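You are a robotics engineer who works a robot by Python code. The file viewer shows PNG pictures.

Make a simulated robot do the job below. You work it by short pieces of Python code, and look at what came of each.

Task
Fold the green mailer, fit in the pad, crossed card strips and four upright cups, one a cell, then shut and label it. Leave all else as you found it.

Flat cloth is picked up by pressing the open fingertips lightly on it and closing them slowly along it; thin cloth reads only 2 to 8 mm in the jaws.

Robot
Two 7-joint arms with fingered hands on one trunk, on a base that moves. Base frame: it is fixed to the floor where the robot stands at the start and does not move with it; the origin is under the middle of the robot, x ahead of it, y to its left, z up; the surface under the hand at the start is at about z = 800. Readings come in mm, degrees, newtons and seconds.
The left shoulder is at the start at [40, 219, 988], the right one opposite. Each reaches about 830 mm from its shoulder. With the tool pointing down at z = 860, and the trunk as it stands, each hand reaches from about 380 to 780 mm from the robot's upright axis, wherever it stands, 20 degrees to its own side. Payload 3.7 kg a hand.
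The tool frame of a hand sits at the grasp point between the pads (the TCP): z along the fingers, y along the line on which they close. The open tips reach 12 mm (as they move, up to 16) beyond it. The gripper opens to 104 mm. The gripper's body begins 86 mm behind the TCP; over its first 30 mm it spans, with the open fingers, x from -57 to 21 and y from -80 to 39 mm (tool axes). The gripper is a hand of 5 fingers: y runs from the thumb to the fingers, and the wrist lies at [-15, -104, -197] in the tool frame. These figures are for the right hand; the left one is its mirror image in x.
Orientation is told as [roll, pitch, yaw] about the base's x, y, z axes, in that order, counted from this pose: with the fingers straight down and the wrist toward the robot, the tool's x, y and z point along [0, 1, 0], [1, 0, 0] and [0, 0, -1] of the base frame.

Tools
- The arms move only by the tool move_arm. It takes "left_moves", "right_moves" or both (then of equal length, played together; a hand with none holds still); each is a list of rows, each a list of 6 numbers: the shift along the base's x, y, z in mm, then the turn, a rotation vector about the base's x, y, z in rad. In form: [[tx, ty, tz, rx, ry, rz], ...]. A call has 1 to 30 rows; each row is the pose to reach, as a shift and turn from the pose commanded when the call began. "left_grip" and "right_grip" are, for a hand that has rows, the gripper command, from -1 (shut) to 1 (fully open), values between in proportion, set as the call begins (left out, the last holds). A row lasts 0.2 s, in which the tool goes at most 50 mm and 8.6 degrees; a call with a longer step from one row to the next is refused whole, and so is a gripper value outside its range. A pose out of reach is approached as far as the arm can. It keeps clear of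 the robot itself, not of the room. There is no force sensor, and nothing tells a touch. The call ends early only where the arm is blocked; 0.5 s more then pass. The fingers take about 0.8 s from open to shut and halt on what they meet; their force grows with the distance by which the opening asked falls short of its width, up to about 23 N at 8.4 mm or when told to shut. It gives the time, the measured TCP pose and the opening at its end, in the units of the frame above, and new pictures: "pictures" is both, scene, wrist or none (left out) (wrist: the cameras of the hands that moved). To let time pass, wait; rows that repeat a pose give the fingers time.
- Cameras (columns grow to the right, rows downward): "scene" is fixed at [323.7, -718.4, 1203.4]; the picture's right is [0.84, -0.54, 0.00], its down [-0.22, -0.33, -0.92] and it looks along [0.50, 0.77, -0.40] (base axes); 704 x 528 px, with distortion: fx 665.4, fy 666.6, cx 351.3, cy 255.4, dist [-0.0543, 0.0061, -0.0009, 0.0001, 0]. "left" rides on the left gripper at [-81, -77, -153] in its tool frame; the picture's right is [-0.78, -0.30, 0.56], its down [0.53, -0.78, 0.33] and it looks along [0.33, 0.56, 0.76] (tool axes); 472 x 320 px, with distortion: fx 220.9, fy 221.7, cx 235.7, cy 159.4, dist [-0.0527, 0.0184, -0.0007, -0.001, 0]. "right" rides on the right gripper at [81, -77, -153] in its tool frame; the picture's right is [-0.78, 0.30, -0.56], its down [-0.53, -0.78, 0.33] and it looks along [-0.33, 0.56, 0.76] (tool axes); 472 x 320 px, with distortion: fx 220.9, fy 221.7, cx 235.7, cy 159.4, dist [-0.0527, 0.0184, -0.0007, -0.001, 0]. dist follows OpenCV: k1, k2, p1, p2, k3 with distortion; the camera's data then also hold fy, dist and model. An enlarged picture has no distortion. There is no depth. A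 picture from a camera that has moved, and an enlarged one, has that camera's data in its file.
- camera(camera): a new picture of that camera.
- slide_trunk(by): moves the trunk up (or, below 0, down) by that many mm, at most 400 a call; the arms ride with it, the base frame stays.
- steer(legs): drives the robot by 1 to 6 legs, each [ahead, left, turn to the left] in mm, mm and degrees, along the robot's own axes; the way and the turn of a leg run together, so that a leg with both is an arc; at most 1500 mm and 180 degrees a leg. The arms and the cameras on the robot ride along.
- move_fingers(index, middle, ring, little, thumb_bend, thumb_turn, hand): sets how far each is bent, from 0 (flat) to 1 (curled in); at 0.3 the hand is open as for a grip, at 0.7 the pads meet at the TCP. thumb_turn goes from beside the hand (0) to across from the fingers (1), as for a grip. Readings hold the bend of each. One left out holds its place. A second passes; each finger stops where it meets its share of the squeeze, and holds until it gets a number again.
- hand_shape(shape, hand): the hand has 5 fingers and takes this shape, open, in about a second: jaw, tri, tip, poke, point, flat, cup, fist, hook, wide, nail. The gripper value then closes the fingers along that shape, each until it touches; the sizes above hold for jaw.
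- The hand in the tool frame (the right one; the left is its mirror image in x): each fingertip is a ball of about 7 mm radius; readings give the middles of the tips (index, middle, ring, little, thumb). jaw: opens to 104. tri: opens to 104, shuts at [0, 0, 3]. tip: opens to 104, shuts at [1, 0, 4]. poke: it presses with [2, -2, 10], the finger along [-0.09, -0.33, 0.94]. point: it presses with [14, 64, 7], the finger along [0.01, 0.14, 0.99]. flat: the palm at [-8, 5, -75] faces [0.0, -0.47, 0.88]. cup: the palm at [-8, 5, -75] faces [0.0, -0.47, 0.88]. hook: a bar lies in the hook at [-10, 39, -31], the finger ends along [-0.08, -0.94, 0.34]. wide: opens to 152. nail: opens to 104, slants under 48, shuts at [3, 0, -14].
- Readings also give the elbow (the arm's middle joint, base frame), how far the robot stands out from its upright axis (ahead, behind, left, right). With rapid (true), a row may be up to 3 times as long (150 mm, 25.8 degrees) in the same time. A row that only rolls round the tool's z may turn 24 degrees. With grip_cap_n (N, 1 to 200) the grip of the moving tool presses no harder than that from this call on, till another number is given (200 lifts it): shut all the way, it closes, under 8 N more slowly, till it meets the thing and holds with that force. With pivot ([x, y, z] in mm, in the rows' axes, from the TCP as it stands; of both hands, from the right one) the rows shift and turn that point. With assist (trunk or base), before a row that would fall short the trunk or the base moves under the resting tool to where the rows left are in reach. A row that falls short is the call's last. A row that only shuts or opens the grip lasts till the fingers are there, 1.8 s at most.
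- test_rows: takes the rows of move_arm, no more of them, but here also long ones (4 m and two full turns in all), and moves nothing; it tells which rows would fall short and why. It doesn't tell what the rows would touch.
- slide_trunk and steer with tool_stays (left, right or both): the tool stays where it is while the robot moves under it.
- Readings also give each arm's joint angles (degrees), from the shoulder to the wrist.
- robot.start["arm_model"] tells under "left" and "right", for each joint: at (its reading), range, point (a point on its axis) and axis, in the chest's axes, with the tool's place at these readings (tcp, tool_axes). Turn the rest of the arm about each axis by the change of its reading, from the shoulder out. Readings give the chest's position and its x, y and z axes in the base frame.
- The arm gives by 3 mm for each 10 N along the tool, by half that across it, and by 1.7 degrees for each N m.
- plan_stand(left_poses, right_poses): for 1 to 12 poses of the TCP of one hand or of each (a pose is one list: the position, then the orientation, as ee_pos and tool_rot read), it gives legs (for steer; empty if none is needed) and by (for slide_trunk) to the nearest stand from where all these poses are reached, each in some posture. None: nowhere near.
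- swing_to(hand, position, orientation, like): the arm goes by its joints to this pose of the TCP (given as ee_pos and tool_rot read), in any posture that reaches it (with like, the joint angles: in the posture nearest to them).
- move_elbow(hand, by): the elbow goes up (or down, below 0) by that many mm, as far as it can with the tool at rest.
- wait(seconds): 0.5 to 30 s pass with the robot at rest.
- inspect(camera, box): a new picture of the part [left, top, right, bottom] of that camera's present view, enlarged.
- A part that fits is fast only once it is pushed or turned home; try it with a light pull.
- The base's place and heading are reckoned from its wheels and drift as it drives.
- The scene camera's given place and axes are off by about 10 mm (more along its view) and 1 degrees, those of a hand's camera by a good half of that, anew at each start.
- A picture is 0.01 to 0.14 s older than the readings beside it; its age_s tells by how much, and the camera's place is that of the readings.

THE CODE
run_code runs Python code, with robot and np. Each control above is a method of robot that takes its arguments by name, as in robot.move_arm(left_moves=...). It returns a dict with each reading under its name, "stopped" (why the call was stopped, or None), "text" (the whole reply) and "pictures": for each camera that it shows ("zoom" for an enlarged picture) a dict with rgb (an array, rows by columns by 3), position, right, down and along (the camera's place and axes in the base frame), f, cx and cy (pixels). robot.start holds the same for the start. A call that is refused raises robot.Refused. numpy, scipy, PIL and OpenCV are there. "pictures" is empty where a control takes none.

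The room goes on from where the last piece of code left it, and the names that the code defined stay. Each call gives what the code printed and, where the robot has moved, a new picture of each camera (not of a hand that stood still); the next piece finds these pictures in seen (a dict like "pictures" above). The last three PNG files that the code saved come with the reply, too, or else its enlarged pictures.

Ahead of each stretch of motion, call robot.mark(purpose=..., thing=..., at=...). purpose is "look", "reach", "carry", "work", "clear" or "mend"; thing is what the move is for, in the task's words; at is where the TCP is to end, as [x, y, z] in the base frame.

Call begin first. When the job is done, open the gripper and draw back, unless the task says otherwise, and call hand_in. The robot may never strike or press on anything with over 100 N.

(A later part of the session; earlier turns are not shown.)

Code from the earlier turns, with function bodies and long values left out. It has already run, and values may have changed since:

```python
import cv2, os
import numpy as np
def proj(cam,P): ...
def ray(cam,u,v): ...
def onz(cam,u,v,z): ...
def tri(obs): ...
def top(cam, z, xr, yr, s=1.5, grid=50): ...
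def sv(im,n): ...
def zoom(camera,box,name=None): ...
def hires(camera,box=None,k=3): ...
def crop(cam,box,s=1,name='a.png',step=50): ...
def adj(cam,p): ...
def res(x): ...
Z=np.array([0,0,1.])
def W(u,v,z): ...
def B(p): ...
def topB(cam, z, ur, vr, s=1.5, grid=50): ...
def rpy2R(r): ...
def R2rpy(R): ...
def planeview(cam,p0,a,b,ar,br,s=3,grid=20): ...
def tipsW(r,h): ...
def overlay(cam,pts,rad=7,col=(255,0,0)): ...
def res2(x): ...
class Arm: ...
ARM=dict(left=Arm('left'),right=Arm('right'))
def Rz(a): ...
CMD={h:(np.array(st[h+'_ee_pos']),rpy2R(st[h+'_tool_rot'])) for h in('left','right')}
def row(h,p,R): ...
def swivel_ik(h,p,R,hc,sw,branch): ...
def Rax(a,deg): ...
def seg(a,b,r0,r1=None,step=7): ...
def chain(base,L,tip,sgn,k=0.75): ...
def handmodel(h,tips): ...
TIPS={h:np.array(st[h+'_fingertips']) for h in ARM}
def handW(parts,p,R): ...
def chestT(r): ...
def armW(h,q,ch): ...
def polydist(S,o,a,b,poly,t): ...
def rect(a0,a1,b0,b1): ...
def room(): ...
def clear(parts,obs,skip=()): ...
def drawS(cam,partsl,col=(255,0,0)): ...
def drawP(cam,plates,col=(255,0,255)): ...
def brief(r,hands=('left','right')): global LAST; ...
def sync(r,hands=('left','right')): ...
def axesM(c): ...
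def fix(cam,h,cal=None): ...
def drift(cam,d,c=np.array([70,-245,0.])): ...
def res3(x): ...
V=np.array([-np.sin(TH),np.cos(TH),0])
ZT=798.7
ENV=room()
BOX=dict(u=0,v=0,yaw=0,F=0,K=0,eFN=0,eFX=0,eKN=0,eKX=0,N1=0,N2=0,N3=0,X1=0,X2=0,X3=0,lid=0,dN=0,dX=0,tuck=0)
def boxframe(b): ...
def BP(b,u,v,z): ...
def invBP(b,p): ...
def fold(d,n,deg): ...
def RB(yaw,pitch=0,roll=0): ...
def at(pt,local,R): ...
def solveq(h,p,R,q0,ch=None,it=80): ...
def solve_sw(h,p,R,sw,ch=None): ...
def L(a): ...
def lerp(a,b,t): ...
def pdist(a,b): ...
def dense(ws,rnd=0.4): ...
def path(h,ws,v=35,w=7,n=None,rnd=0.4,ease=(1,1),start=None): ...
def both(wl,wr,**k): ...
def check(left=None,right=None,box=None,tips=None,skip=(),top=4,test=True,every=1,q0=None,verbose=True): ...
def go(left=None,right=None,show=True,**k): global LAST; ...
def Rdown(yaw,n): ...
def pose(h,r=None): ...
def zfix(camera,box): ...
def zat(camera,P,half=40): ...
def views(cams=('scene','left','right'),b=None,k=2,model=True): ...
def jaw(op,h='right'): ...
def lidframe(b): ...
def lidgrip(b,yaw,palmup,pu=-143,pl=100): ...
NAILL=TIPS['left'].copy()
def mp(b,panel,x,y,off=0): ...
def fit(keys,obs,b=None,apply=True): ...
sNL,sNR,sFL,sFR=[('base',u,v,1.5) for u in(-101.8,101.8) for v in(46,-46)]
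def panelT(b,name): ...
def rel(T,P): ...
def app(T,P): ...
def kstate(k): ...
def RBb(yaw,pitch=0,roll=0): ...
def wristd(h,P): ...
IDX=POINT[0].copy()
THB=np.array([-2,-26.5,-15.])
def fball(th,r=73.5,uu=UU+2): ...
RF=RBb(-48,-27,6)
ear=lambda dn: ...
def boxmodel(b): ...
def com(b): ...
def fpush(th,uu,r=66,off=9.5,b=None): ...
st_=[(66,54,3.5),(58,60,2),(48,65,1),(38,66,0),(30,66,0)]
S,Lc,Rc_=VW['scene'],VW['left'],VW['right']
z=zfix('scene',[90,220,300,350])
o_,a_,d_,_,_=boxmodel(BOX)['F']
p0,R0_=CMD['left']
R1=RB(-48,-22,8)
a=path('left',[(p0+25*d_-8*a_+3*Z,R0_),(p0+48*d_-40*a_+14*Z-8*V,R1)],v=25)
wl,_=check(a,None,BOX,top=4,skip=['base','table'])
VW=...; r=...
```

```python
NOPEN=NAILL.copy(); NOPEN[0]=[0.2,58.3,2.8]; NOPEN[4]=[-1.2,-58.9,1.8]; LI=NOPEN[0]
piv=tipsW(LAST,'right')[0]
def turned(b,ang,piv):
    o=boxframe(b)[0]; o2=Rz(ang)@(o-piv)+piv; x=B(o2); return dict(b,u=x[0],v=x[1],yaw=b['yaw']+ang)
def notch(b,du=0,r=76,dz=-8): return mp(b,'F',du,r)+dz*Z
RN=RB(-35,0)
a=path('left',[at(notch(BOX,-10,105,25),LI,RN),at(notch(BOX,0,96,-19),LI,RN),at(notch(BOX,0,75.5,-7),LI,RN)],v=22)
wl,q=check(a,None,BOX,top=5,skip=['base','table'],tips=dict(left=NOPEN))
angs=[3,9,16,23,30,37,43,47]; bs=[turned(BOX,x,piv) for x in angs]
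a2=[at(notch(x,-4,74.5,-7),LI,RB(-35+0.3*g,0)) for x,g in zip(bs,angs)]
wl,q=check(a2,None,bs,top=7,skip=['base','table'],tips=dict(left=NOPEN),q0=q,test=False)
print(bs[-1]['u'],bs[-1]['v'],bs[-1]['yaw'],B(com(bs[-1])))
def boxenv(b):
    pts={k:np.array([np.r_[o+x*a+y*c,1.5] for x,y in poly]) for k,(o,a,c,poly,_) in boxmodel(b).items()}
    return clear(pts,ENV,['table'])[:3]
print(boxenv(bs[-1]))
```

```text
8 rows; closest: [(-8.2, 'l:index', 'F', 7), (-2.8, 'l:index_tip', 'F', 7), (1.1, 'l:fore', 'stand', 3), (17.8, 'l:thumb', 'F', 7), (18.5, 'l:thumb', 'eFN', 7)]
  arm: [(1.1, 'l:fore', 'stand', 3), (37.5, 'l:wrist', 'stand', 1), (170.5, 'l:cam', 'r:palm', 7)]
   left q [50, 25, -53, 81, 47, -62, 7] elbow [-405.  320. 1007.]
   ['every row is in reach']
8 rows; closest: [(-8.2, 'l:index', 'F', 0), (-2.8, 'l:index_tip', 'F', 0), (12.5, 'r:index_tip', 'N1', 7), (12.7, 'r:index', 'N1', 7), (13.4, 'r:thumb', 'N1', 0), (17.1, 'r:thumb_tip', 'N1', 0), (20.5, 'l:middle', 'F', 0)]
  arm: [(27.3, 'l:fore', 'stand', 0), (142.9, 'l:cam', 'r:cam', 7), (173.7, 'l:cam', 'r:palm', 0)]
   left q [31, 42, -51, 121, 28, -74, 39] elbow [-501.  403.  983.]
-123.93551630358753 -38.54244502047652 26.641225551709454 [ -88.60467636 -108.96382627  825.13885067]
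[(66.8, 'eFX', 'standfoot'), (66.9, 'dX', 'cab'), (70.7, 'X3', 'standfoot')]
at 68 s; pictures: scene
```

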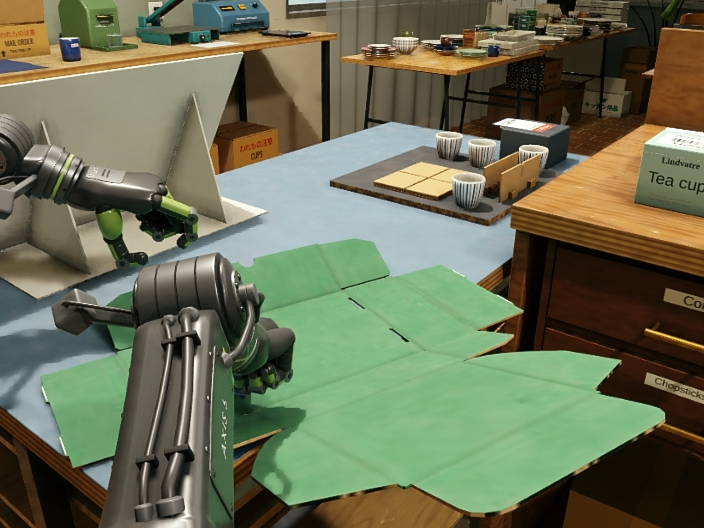

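```python
def elbow_q(h,dz,P=None,q=None):
    q=np.array(LAST[h+'_joint angles'] if q is None else q,float); P=P or CMD[h]; ch=chestT(LAST); A_=ARM[h]
    z0=armW(h,q,ch)['fore'][0,2]
    for i in range(80):
        pp,RR,Pj,Aj=A_.fk(q); J=np.vstack([np.cross(Aj,pp-Pj).T,200*Aj.T]); n=np.linalg.svd(J)[2][-1]
        e=z0+dz-armW(h,q,ch)['fore'][0,2]
        if abs(e)<1: break
        g=armW(h,q+n,ch)['fore'][0,2]-armW(h,q,ch)['fore'][0,2]
        q,_,_=solveq(h,*P,q+n*np.clip(e/g,-4,4),ch)
    return q
RN=RB(-38,0,8)
a=path('left',[at(notch(BOX,-25,92,28),LI,RB(-42,-8,8)),at(notch(BOX,0,92,-14),LI,RN),at(notch(BOX,0,75.5,-7),LI,RN)],v=22)
for dz in (0,-50,-80):
    q0=elbow_q('left',dz); print(dz,q0.round(0))
    wl,q=check(a,None,BOX,top=5,skip=['base','table'],tips=dict(left=NOPEN),q0=dict(left=q0),test=False)
```

```text
0 [ 35.  40. -49. 102.  46. -37.  -2.]
6 rows; closest: [(-8.5, 'l:index', 'F', 5), (-2.8, 'l:index_tip', 'F', 5), (18.5, 'l:fore', 'stand', 2), (20.3, 'l:middle', 'F', 5), (21.3, 'l:thumb', 'F', 5)]
  arm: [(18.5, 'l:fore', 'stand', 2), (39.8, 'l:wrist', 'stand', 0), (155.8, 'l:cam', 'r:palm', 5)]
   left q [49, 25, -55, 84, 40, -63, 6] elbow [-405.  317. 1004.]
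-50 [ 25.  29. -30. 101.  47. -48. -18.]
6 rows; closest: [(-8.5, 'l:index', 'F', 5), (-2.8, 'l:index_tip', 'F', 5), (20.3, 'l:middle', 'F', 5), (21.3, 'l:thumb', 'F', 5), (22.5, 'l:thumb', 'eFN', 5)]
  arm: [(33.6, 'l:fore', 'stand', 1), (39.8, 'l:wrist', 'stand', 0), (155.8, 'l:cam', 'r:palm', 5)]
   left q [41, 17, -38, 84, 32, -70, -4] elbow [-424.  281.  965.]
-80 [ 20.  19. -18. 101.  44. -56. -28.]
6 rows; closest: [(-8.5, 'l:index', 'F', 5), (-2.8, 'l:index_tip', 'F', 5), (20.3, 'l:middle', 'F', 5), (21.3, 'l:thumb', 'F', 5), (22.5, 'l:thumb', 'eFN', 5)]
  arm: [(38.4, 'l:fore', 'stand', 1), (39.8, 'l:wrist', 'stand', 0), (155.8, 'l:cam', 'r:palm', 5)]
   left q [36, 10, -27, 84, 25, -74, -13] elbow [-437.  246.  944.]
at 68 s; pictures: none, as the robot has not moved
```

```python
robot.mark(purpose='mend',thing='green mailer',at=L(a[-1][0]))
r=robot.move_elbow(hand='left',by=-50); brief(r,['left']); sync(r,['left'])
a=path('left',[at(notch(BOX,-25,92,28),LI,RB(-42,-8,8)),at(notch(BOX,0,92,-14),LI,RN),at(notch(BOX,0,76,-7),LI,RN)],v=19)
r=go(a,left_grip=1.0); print(r['left_fingertips'][0], rel(panelT(BOX,'F'),(tipsW(r,'left')[0],np.eye(3)))[0])
z=zat('left',tipsW(r,'left')[0],50); sv(cv2.resize(z['rgb'],None,fx=1.5,fy=1.5,interpolation=cv2.INTER_CUBIC),'a.png')
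z=zat('scene',tipsW(r,'left')[0],60); sv(z['rgb'],'b.png')
```

```text
t 69.0 stopped: None robot [67.7, -245.5, 19.3] chest [69.4, -244.4, 1186.9]
  left B [-137.2   79.8  865.7] rpyB [  8.1 -21.9 -48.2] open 40.3 q [25, 30, -31, 102, 46, -48, -16] elbowB [-503.  350.  939.]
t 71.5 stopped: None robot [67.7, -245.5, 19.3] chest [70.2, -244.6, 1185.9]
  left B [-96.3  69.9 842.6] rpyB [  8.   -0.2 -37.8] open 97.9 q [41, 18, -39, 85, 32, -70, -4] elbowB [-424.  286.  966.]
   left lag [1.  0.9 2.8] deg 0.3 tipsB [[-50.6, 34.8, 840.5], [-98.1, 74.6, 890.0], [-91.5, 87.7, 900.5], [-87.5, 97.4, 909.3], [-142.7, 106.4, 840.5]]
[0.0, 57.6, 2.3] [-3.70312888e-02  7.50024644e+01 -3.62658763e+00]
at 73 s; pictures: scene, right, left, a.png, b.png
```

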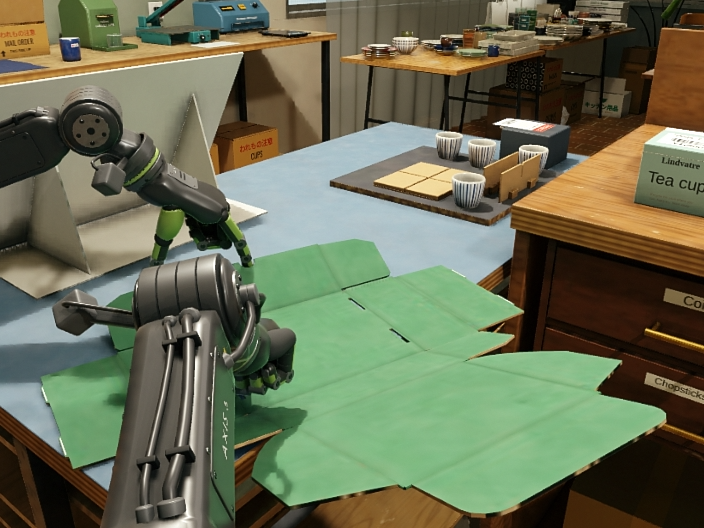

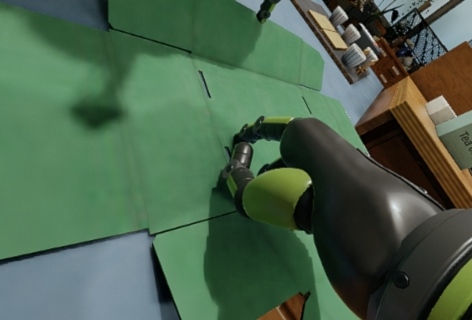

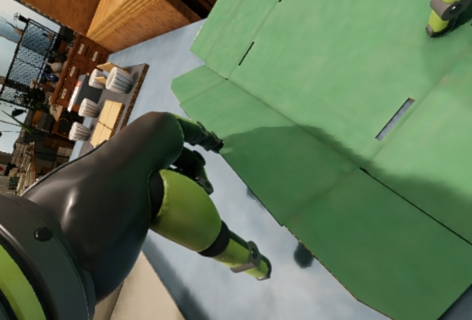

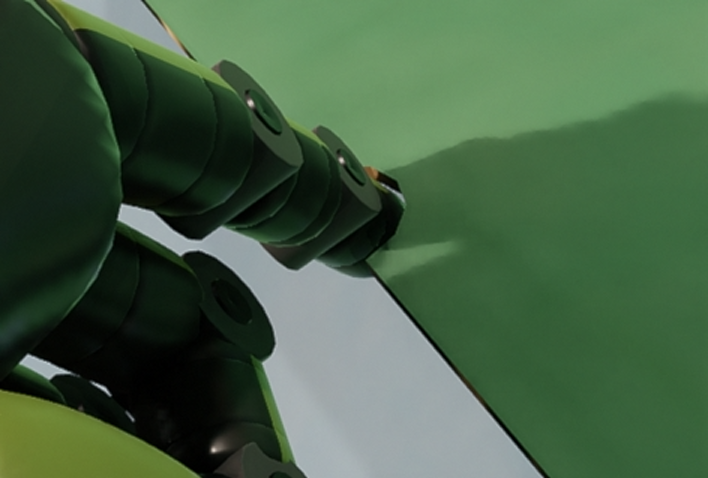

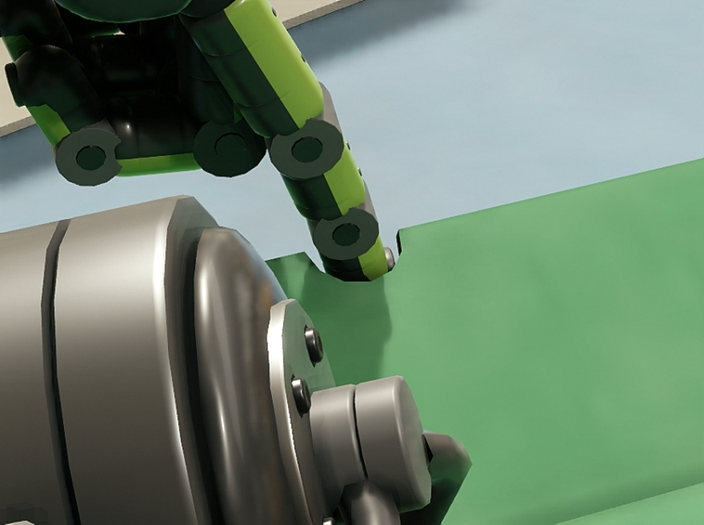

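```python
B0=dict(BOX)
hr=(CMD['right'][0]+2.0*Z,CMD['right'][1])
angs=[0,3,8,14,19,22]
a=[at(notch(turned(B0,g,piv),-4 if g else 0,75,-11),LI,RB(-38+0.4*g,0,8)) for g in angs]
robot.mark(purpose='mend',thing='green mailer',at=L(a[-1][0]))
r=go(a,[hr])
BOX.update(turned(B0,22,piv)); VW=views(('scene','left'))
```

```text
t 75.1 stopped: None robot [67.7, -245.5, 19.3] chest [69.3, -245.2, 1185.7]
  left B [-163.3  103.7  835.7] rpyB [  8.2  -0.4 -28.8] open 103.4 q [30, 25, -37, 104, 24, -76, 10] elbowB [-477.  322.  941.]
  right B [-240.5 -141.8  801.6] rpyB [ 0.3 -6.2 30.2] open 95.9 q [16, 36, -37, 116, 28, -61, 17] elbowB [-554. -414.  934.]
   left lag [1.7 0.4 0.5] deg 0.6 tipsB [[-112.7, 76.2, 833.8], [-166.1, 108.1, 883.1], [-161.7, 122.0, 893.6], [-159.3, 132.2, 902.5], [-215.2, 133.2, 833.2]]
   right lag [-0.7  1.6  3.1] deg 1.4 tipsB [[-195.3, -100.1, 806.8], [-246.7, -157.2, 857.8], [-242.6, -172.0, 863.4], [-236.7, -183.3, 867.1], [-225.5, -111.6, 832.0]]
at 75 s; pictures: scene, left, a.png, b.png
```

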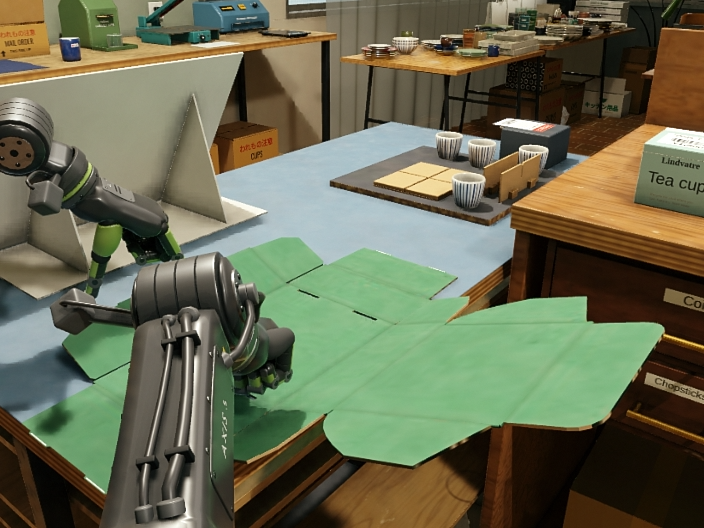

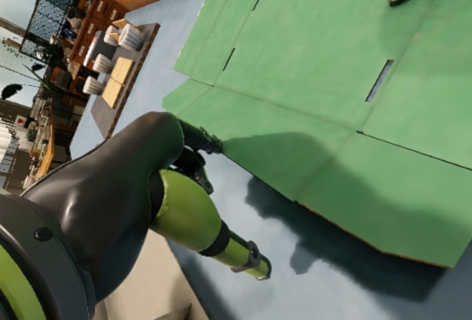

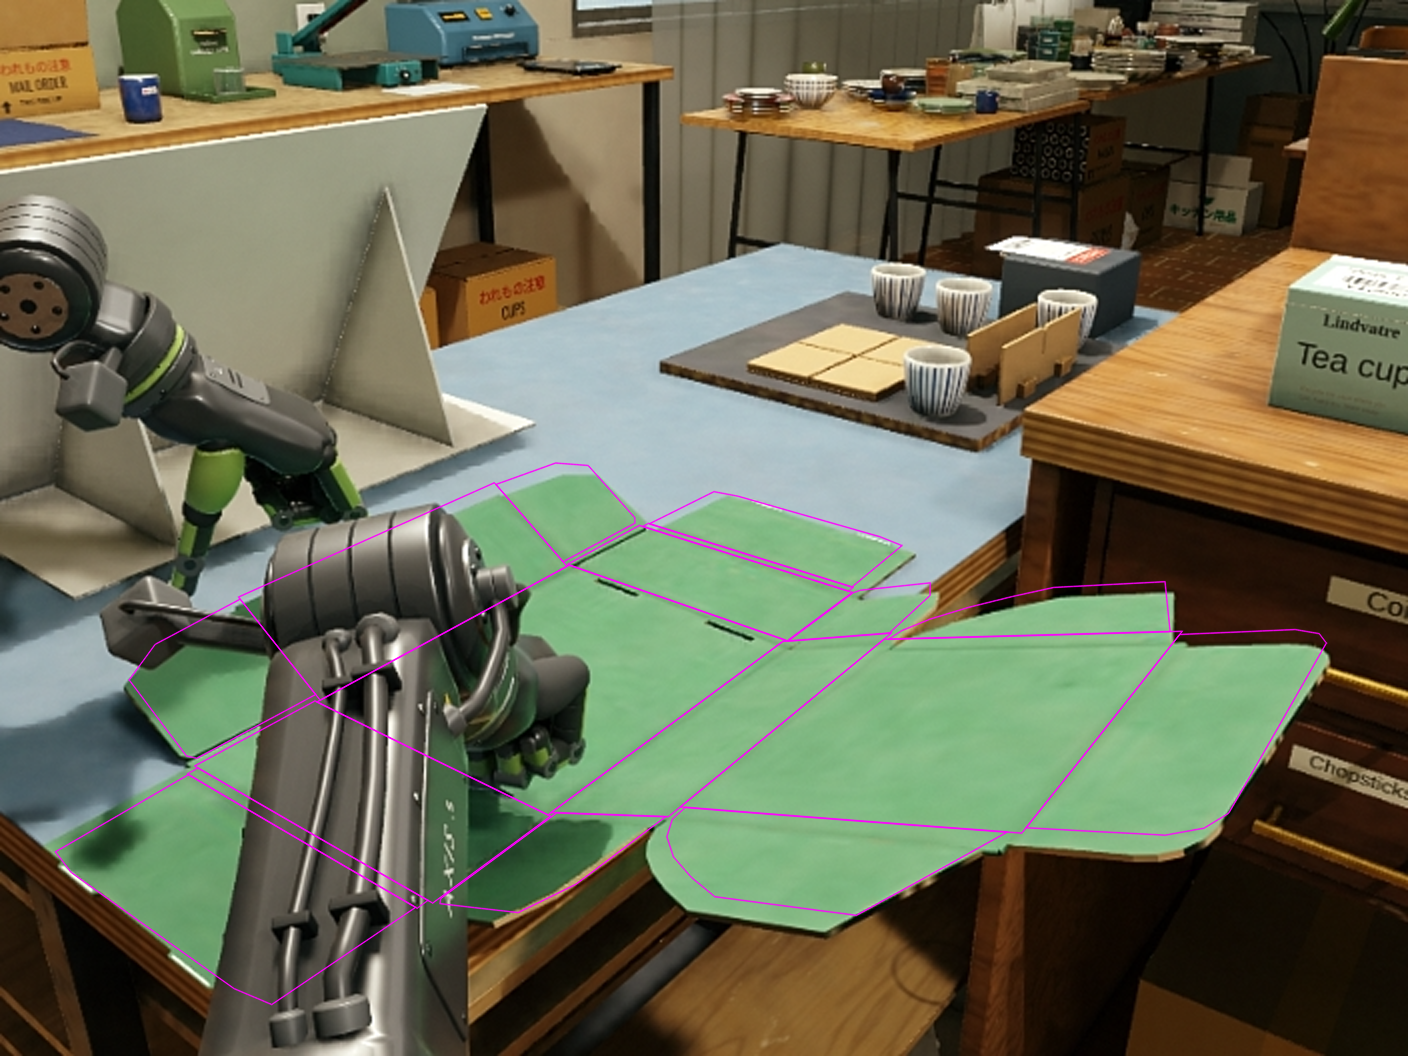

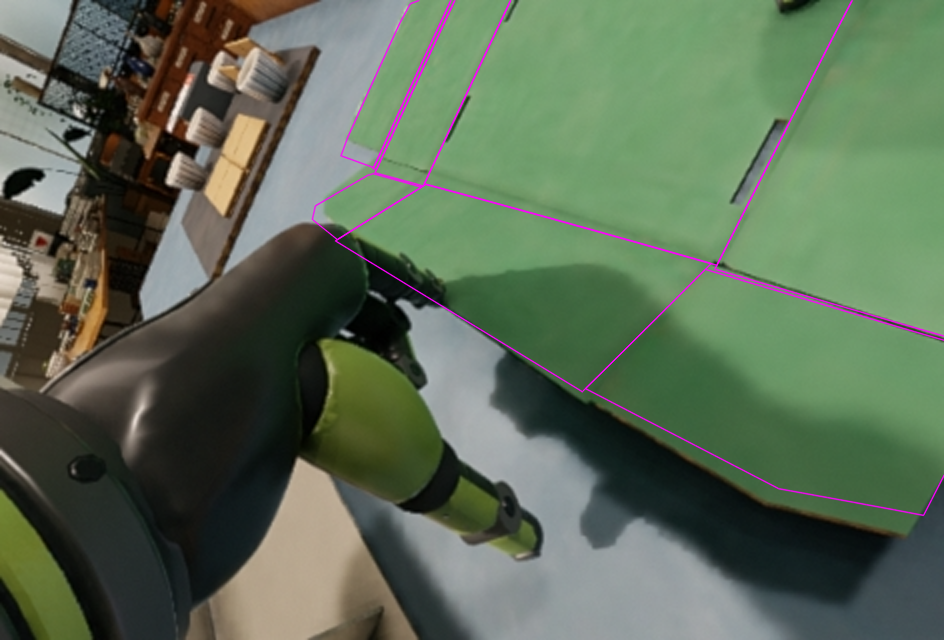

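```python
S,Lc=VW['scene'],VW['left']
_=fit(['u','v','yaw','F','K'],[(Lc,2,(760,161),sNL),(Lc,2,(458,118),sFL),(S,2,(618,587),sFL),(S,2,(730,630),sFR),(S,2,(915,553),('X3',75.8,-80.6,1.5)),(S,2,(45,847),('N3',75.8,80.6,1.5)),(S,2,(595,475),('eFX',81.7,60.3,1.5)),(Lc,2,(905,533),('eFN',81.7,60.3,1.5)),(Lc,2,(767,502),('eFN',58,72.7,1.5)),(S,2,(1174,593),('dX',69.5,138.5,1.5)),(S,2,(998,852),('lid',-96,170,1.5)),(S,2,(827,931),('dN',69.5,138.5,1.5))])
print(rel(panelT(BOX,'F'),(tipsW(LAST,'left')[0],np.eye(3)))[0])
piv=tipsW(LAST,'right')[0]; B0=dict(BOX); tot=28-BOX['yaw']
angs=np.array([0.12,0.32,0.54,0.76,0.92,1])*tot
a=[at(notch(turned(B0,g,piv),-7,76,-7),LI,RB(-29+0.45*g,0,8)) for g in angs]
wl,q=check(a,None,[turned(B0,g,piv) for g in angs],top=7,skip=['base','table'],test=True)
robot.mark(purpose='mend',thing='green mailer',at=L(a[-1][0]))
r=go(a)
BOX.update(turned(B0,tot,piv)); VW=views(('scene','left','right'))
```

```text
{'u': -110.7, 'v': -77.3, 'yaw': -0.6, 'F': 27.0, 'K': 22.7} res mm [1.3 1.7 0.6 0.4 0.5 0.3 1.6 0.2 0.9 0.3 1.9 0.2]
[-3.60760591 75.10875377 -0.53518694]
6 rows; closest: [(-8.6, 'l:index', 'F', 0), (-2.6, 'l:index_tip', 'F', 0), (15.4, 'r:thumb', 'N1', 0), (16.0, 'r:index_tip', 'N1', 5), (16.2, 'r:index', 'N1', 5), (19.1, 'r:thumb_tip', 'N1', 0), (23.2, 'l:middle', 'F', 0)]
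  arm: [(104.6, 'l:cam', 'r:cam', 5), (173.3, 'l:palm', 'r:index', 0), (175.0, 'l:index', 'r:index', 2)]
   left q [16, 27, -38, 125, 8, -89, 28] elbow [-544.  332.  913.]
   ['every row is in reach']
t 76.8 stopped: None robot [67.7, -245.5, 19.3] chest [69.2, -245.3, 1185.7]
  left B [-263.9  107.4  833. ] rpyB [  7.7  -0.2 -15.7] open 98.0 q [16, 26, -37, 125, 8, -89, 28] elbowB [-543.  333.  914.]
   left lag [ 2.7 -1.4  2.5] deg 0.5 tipsB [[-207.1, 90.6, 830.9], [-267.3, 111.3, 880.4], [-266.1, 126.0, 890.8], [-266.0, 136.6, 899.6], [-321.0, 124.3, 830.7]]
at 77 s; pictures: scene, right, left, a.png, b.png, c.png
```

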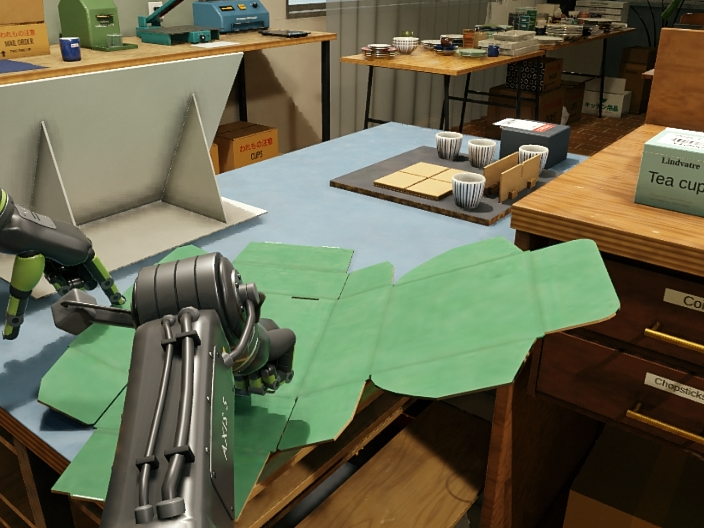

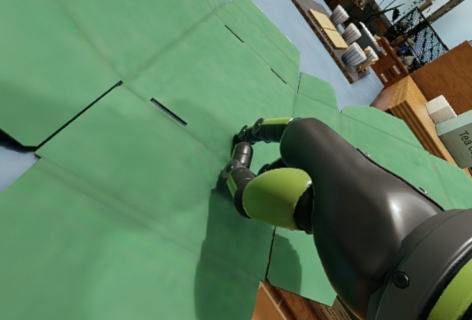

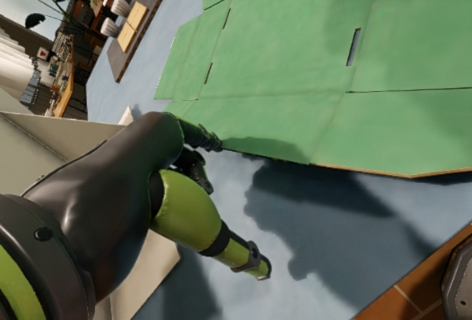

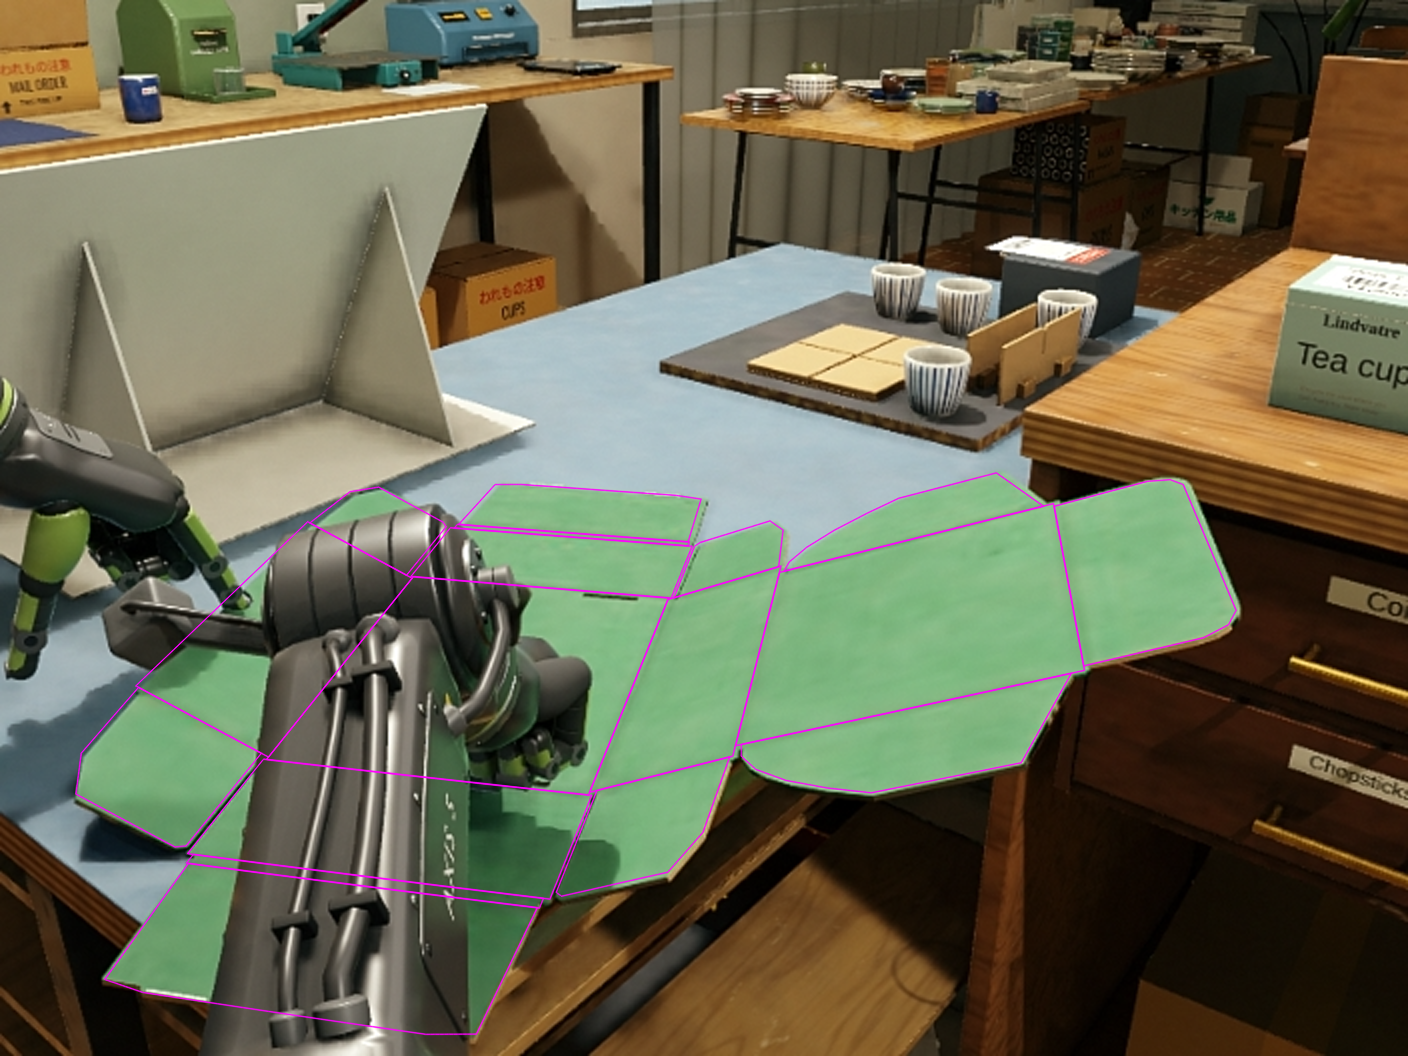

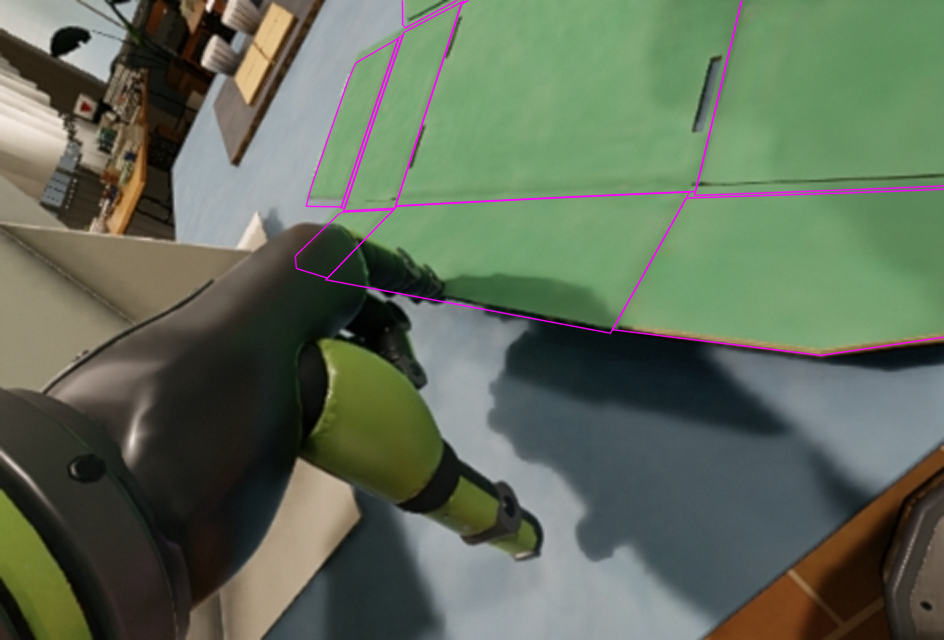

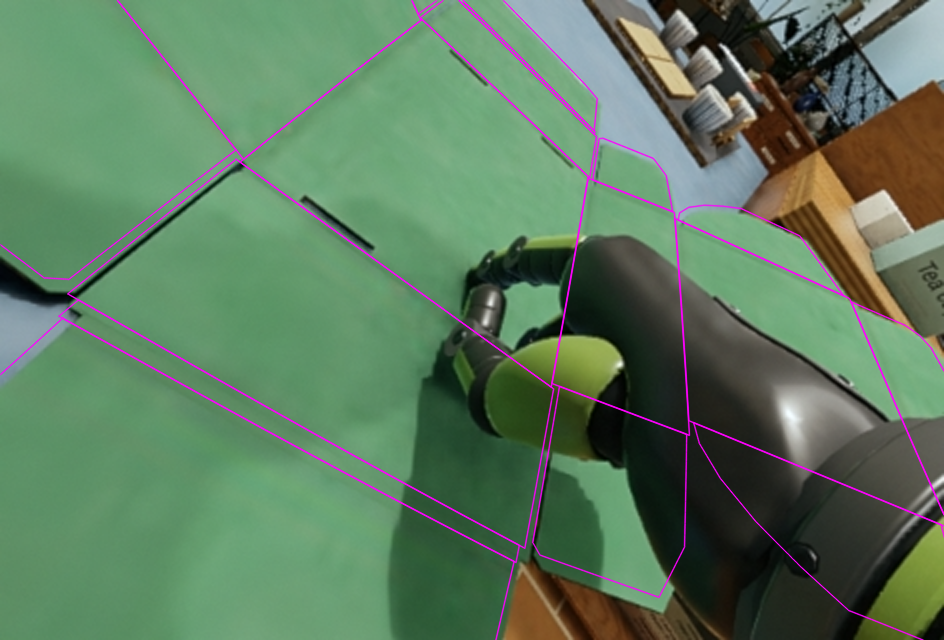

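```python
S,Lc,Rc_=VW['scene'],VW['left'],VW['right']
_=fit(['u','v','yaw','F','K'],[(Lc,2,(707,94),sNL),(Lc,2,(417,146),sFL),(Rc_,2,(338,223),sNL),(Rc_,2,(468,67),sFL),(S,2,(611,597),sFR),(S,2,(707,499),('X3',75.8,-80.6,1.5)),(S,2,(102,980),('N3',75.8,80.6,1.5)),(S,2,(76,794),('eFN',81.7,60.3,1.5)),(Lc,2,(822,350),('eFN',58,72.7,1.5)),(S,2,(999,472),('dX',69.5,138.5,1.5)),(S,2,(1026,762),('dN',69.5,138.5,1.5))])
RHR=RBb(12,-5); hr=at(BP(BOX,-8,-8,802.5-ZT),IDX,RHR)
b=path('right',[(CMD['right'][0]+22*Z,CMD['right'][1]),(hr[0]+28*Z,RHR),hr],v=24)
RF=RBb(-74,-30,0)
a=path('left',[at(notch(BOX,0,100,10),LI,RB(-20,-3,8)),(BP(BOX,-10,195,75),RBb(-62,-22,3))],v=24)
wl,q=check(a,b+[b[-1]]*(len(a)-len(b)),BOX,top=5,skip=['base','table'],test=False)
robot.mark(purpose='reach',thing='front wall of the green mailer',at=L(a[-1][0]))
r=go(a,b)
r=robot.move_fingers(hand='left',index=0.12,middle=0.12,ring=0.12,little=0.12,thumb_bend=0.6); brief(r); print(r['left_fingertips'],r['left_bend'])
VW=views(('scene','left'))
```

```text
{'u': -132.3, 'v': -43.8, 'yaw': 27.5, 'F': 25.5, 'K': 23.2} res mm [1.1 1.8 0.8 1.1 0.2 0.6 0.8 1.  1.2 2.4 0.8]
7 rows; closest: [(-1.6, 'l:index_tip', 'F', 0), (0.7, 'l:index', 'F', 0), (24.3, 'r:index_tip', 'N1', 0), (25.5, 'r:thumb', 'N1', 0), (25.7, 'r:index', 'N1', 0)]
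  arm: [(92.0, 'l:wrist', 'stand', 6), (114.6, 'l:cam', 'r:cam', 0), (151.9, 'l:index_tip', 'r:index', 5)]
   left q [8, 44, -27, 125, 30, -47, 13] elbow [-586.  413.  956.]
   right q [29, 28, -42, 97, 39, -59, 2] elbow [-487. -376.  944.]
t 79.5 stopped: None robot [67.7, -245.5, 19.3] chest [69.0, -245.0, 1185.7]
  left B [-229.2  124.1  874. ] rpyB [  3.  -22.1 -34.4] open 102.0 q [8, 43, -27, 125, 30, -48, 12] elbowB [-588.  411.  954.]
  right B [-176.8 -105.   799.5] rpyB [ 0.5 -6.  39.4] open 95.9 q [29, 28, -42, 99, 39, -58, 2] elbowB [-486. -377.  943.]
   left lag [ 2.  -0.5  0.3] deg 0.1 tipsB [[-185.0, 93.4, 892.7], [-243.2, 141.9, 916.0], [-239.6, 157.9, 923.5], [-237.9, 170.0, 929.7], [-273.7, 155.4, 849.6]]
   right lag [-1.2  0.9  2.8] deg 1.1 tipsB [[-137.2, -54.3, 807.0], [-180.2, -121.2, 855.7], [-173.7, -135.1, 861.3], [-166.1, -145.4, 864.9], [-166.7, -72.9, 829.9]]
t 80.8 stopped: None robot [67.7, -245.5, 19.3] chest [68.9, -245.0, 1185.7]
  left B [-229.3  124.2  874.1] rpyB [  3.  -22.1 -34.4] open 78.0 q [8, 43, -27, 125, 30, -48, 12] elbowB [-582.  408.  952.]
  right B [-176.8 -105.3  799.8] rpyB [ 0.5 -6.1 39.4] open 0.0 q [29, 28, -42, 99, 39, -58, 2] elbowB [-489. -379.  945.]
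[[-8.7, 71.3, -3.0], [9.8, 11.2, -20.2], [27.6, 3.8, -28.7], [38.0, 0.3, -39.1], [-4.4, -21.8, 3.4]] [0.2, 0.76, 0.79, 0.81, 0.48, 0.99]
at 81 s; pictures: scene, right, left, a.png, b.png
```

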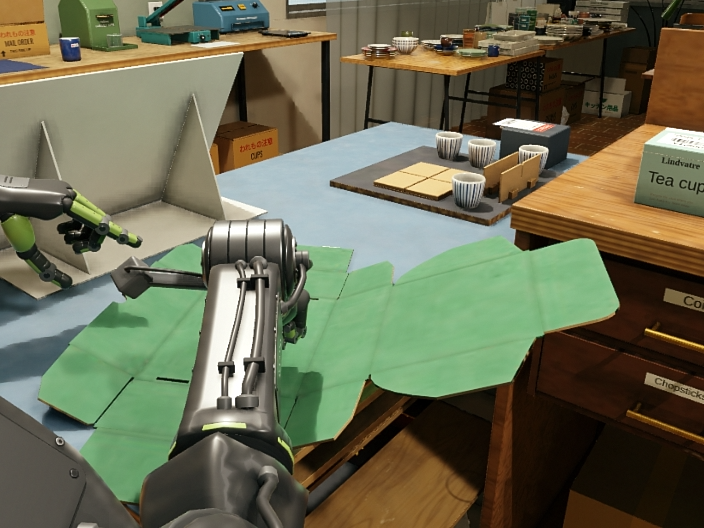

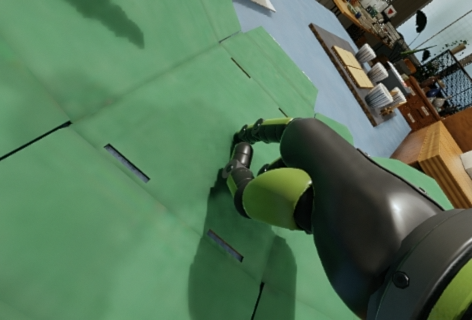

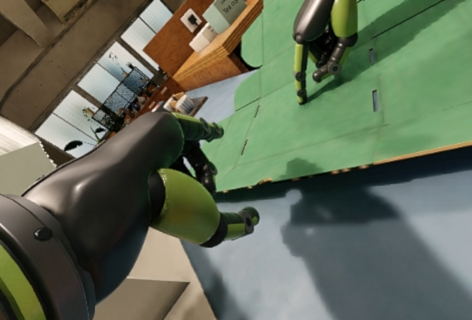

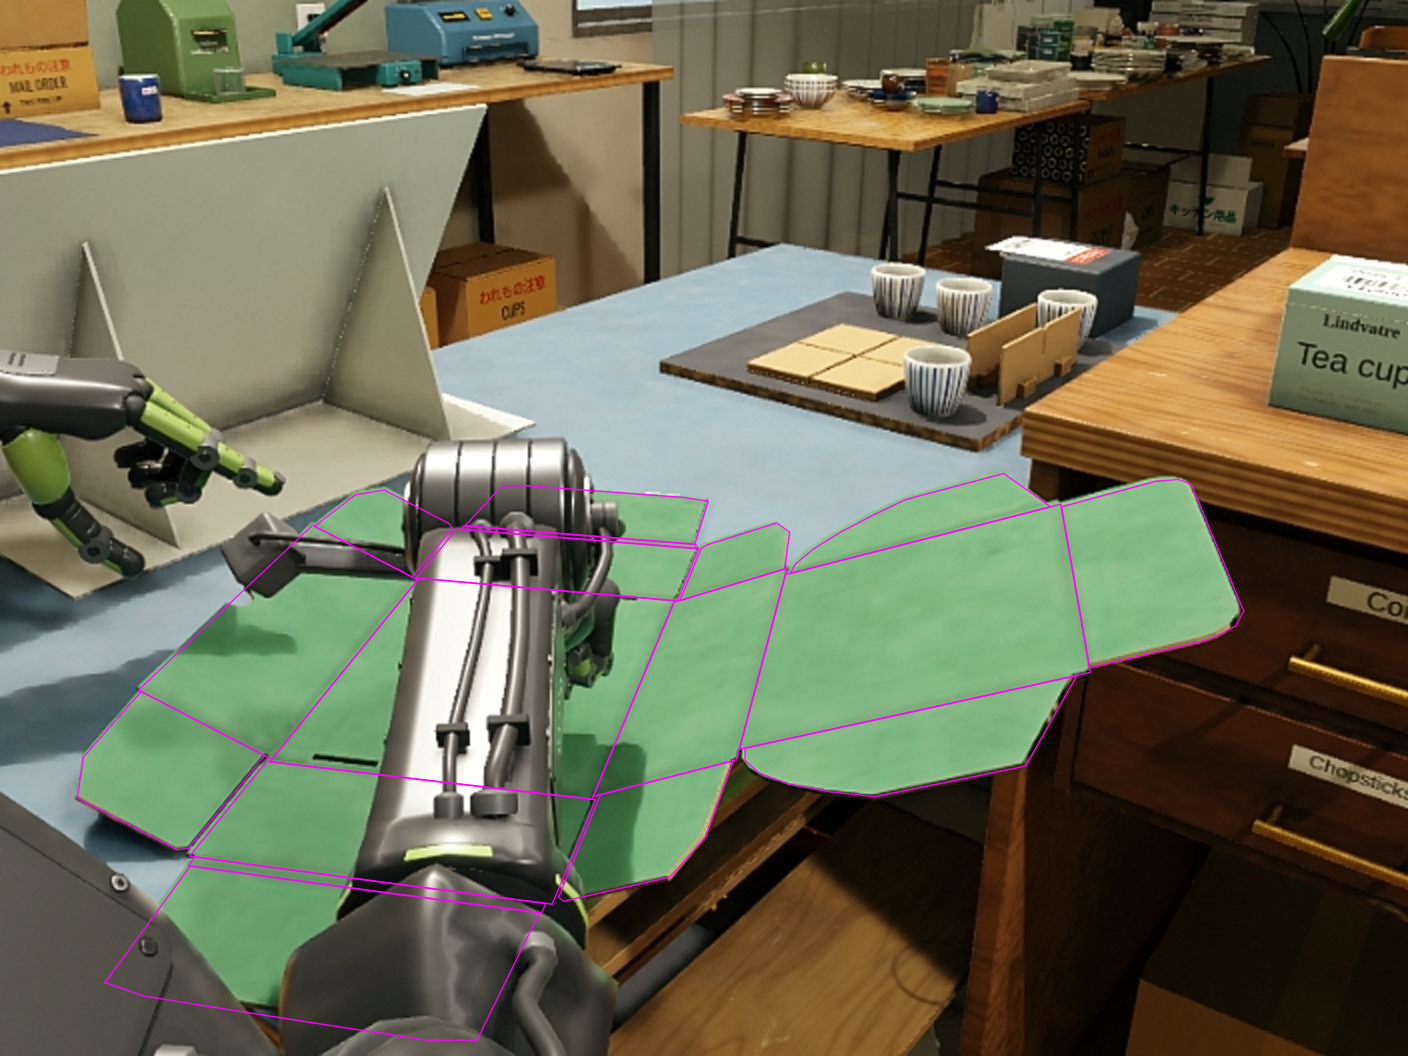

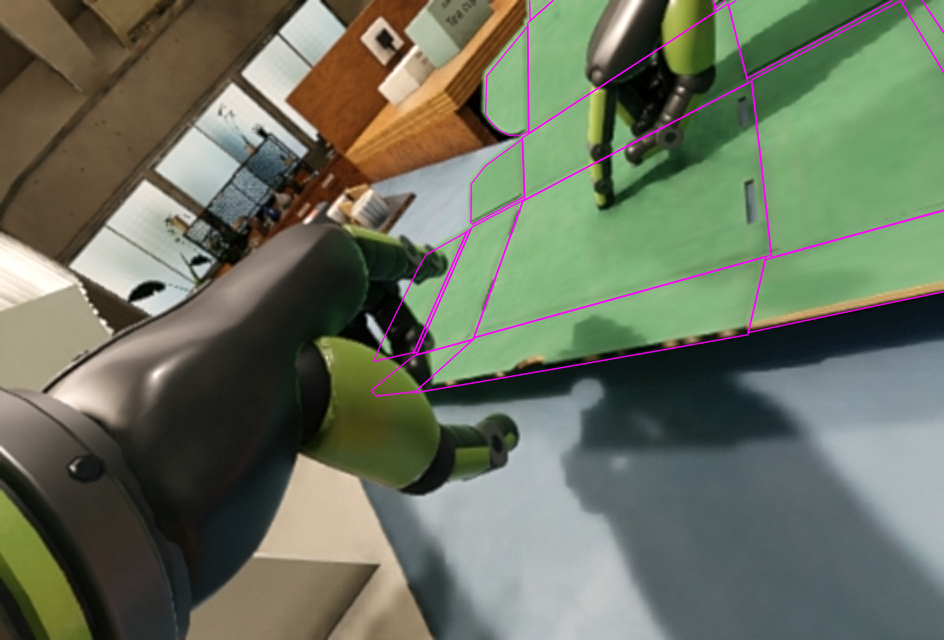

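```python
TH2=np.array([-4,-15,3.5])
a=path('left',[at(BP(BOX,-14,186,24),TH2,RF)],v=16)
hr=(CMD['right'][0]-2.0*Z,CMD['right'][1])
robot.mark(purpose='reach',thing='front wall of the green mailer',at=L(a[-1][0]))
r=go(a,[hr]); print(r['left_fingertips'],r['left_bend'])
```

```text
t 83.0 stopped: None robot [67.7, -245.5, 19.3] chest [68.6, -244.9, 1184.9]
  left B [-219.3  110.4  832.9] rpyB [ -0.  -29.9 -46.2] open 90.9 q [16, 52, -43, 110, 59, -19, -12] elbowB [-563.  442.  990.]
  right B [-175.7 -103.   800.2] rpyB [ 0.4 -6.3 39.6] open 96.3 q [29, 28, -42, 99, 39, -58, 2] elbowB [-490. -381.  940.]
   left lag [ 0.6  1.1 -0.3] deg 0.3 tipsB [[-179.9, 56.1, 883.5], [-171.1, 75.7, 868.2], [-167.0, 96.1, 867.7], [-170.7, 121.0, 872.8], [-234.6, 119.1, 819.9]]
   right lag [-0.1  3.   5.5] deg 1.4 tipsB [[-135.9, -52.4, 807.4], [-179.3, -119.3, 856.3], [-172.8, -133.2, 861.9], [-165.2, -143.4, 865.6], [-165.8, -70.8, 830.7]]
[[-9.1, 82.9, -10.7], [10.8, 68.2, -1.5], [27.8, 57.7, -7.0], [42.4, 42.4, -21.7], [-5.1, -21.1, 2.9]] [0.11, 0.26, 0.33, 0.47, 0.61, 0.97]
at 83 s; pictures: scene, right, left
```

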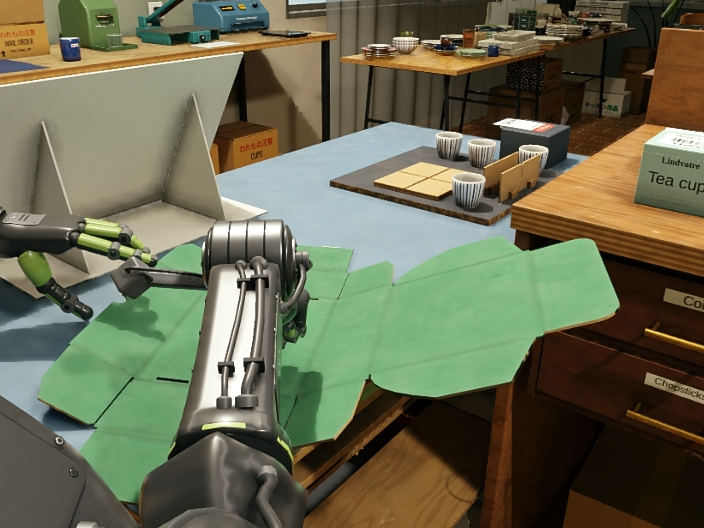

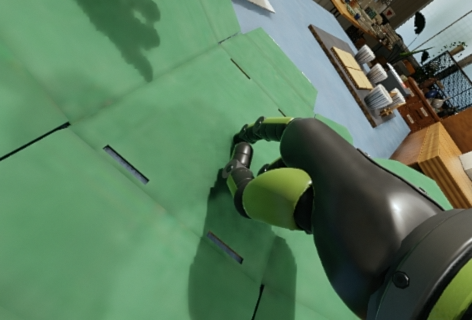

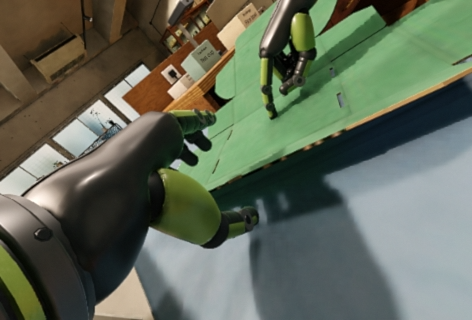

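```python
TH2=np.array([-5,-21,3.]); LOPEN=np.array([[-9.1,82.9,-10.7],[10.8,88,-8],[30,84,-12],[48,66,-28],TH2])
ths=[20,30,41,53,65,77,89,101,112,121,125]
a=[at(BP(BOX,-18,170,19),TH2,RF)]+[at(fpush(t,-20,66,8.5),TH2,RF) for t in ths]
bs=[dict(BOX,F=max(t,25.5)) for t in [25]+ths]
wl,q=check(a,None,bs,top=7,skip=['base','table'],tips=dict(left=LOPEN))
ths2=[135,145,155,163]
wl,q2=check([at(fpush(t,-20,66,8.5),TH2,RF) for t in ths2],None,[dict(BOX,F=t) for t in ths2],top=7,skip=['base','table'],tips=dict(left=LOPEN),q0=q,test=False)
```

```text
12 rows; closest: [(-0.6, 'l:thumb', 'F', 2), (-0.5, 'l:thumb_tip', 'F', 2), (30.2, 'r:thumb', 'N1', 0), (34.4, 'r:ring', 'K', 0), (35.1, 'r:little', 'K', 0), (41.3, 'r:middle', 'N1', 0), (43.5, 'r:ring', 'N1', 0)]
  arm: [(45.1, 'l:index_tip', 'r:palm', 11), (46.2, 'l:index_tip', 'r:middle', 11), (58.8, 'l:index_tip', 'r:index', 8)]
   left q [27, 27, -42, 103, 40, -37, -2] elbow [-491.  330.  935.]
   ['every row is in reach']
4 rows; closest: [(-0.5, 'l:thumb_tip', 'F', 0), (2.6, 'l:thumb', 'F', 3), (12.8, 'r:index', 'F', 3), (14.8, 'r:thumb_tip', 'F', 3), (16.3, 'r:thumb', 'F', 3), (20.7, 'l:thumb_tip', 'r:index', 3), (22.0, 'l:index_tip', 'r:palm', 3)]
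  arm: [(20.7, 'l:thumb_tip', 'r:index', 3), (22.0, 'l:index_tip', 'r:palm', 3), (40.2, 'l:index_tip', 'r:middle', 0)]
   left q [28, 21, -45, 94, 39, -33, -5] elbow [-484.  303.  927.]
at 83 s; pictures: scene
```

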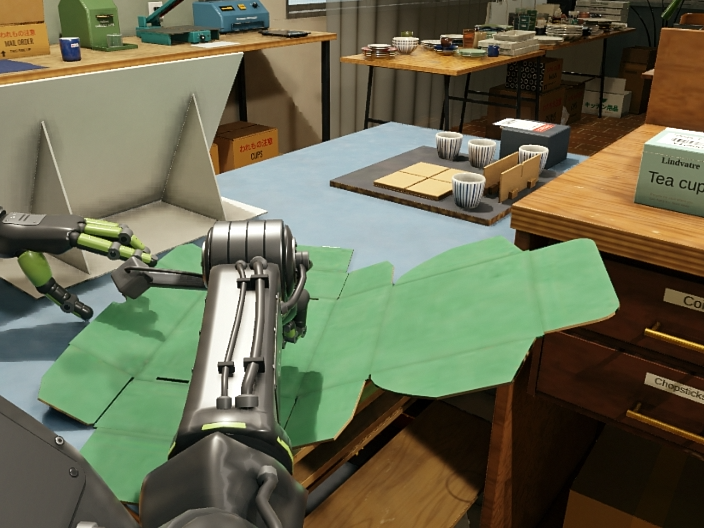

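```python
def rr(t,r0=72,t0=25): return r0-9.0*np.radians(max(t-t0,0))
a=[at(BP(BOX,-18,172,20),TH2,RF)]+[at(fpush(t,-20,rr(t),8),TH2,RF) for t in ths]
wl,q=check(a,None,bs,top=5,skip=['base','table'],tips=dict(left=LOPEN),test=False)
robot.mark(purpose='work',thing='front wall of the green mailer',at=L(a[-1][0]))
r=go(a); print(r['left_fingertips'],r['left_bend']); print(pose('right')[0]-CMD['right'][0])
BOX.update(F=125); VW=views()
```

```text
12 rows; closest: [(-1.0, 'l:thumb', 'F', 2), (-1.0, 'l:thumb_tip', 'F', 2), (30.2, 'r:thumb', 'N1', 0), (34.4, 'r:ring', 'K', 0), (35.1, 'r:little', 'K', 0)]
  arm: [(40.2, 'l:index_tip', 'r:palm', 11), (41.2, 'l:index_tip', 'r:middle', 11), (49.6, 'l:index_tip', 'r:index', 9)]
   left q [26, 27, -43, 102, 41, -36, -3] elbow [-496.  334.  934.]
t 85.9 stopped: None robot [67.7, -245.5, 19.3] chest [68.7, -245.4, 1184.9]
  left B [-162.5   -8.1  867.2] rpyB [ -0.2 -30.2 -46.2] open 90.8 q [26, 28, -42, 103, 41, -36, -2] elbowB [-498.  336.  936.]
   left lag [ 0.3 -0.2  3.2] deg 0.3 tipsB [[-123.3, -62.2, 918.2], [-103.5, -54.1, 915.9], [-94.4, -35.7, 918.4], [-95.4, -7.0, 926.4], [-177.8, 0.5, 854.1]]
[[-9.1, 82.9, -10.7], [10.8, 88.5, -4.9], [30.1, 83.7, -10.6], [49.2, 69.2, -28.4], [-5.1, -21.1, 2.9]] [0.11, 0.12, 0.12, 0.12, 0.39, 1.0]
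[2.02322234 0.27904755 5.45105975]
at 86 s; pictures: scene, right, left, a.png, b.png, c.png
```

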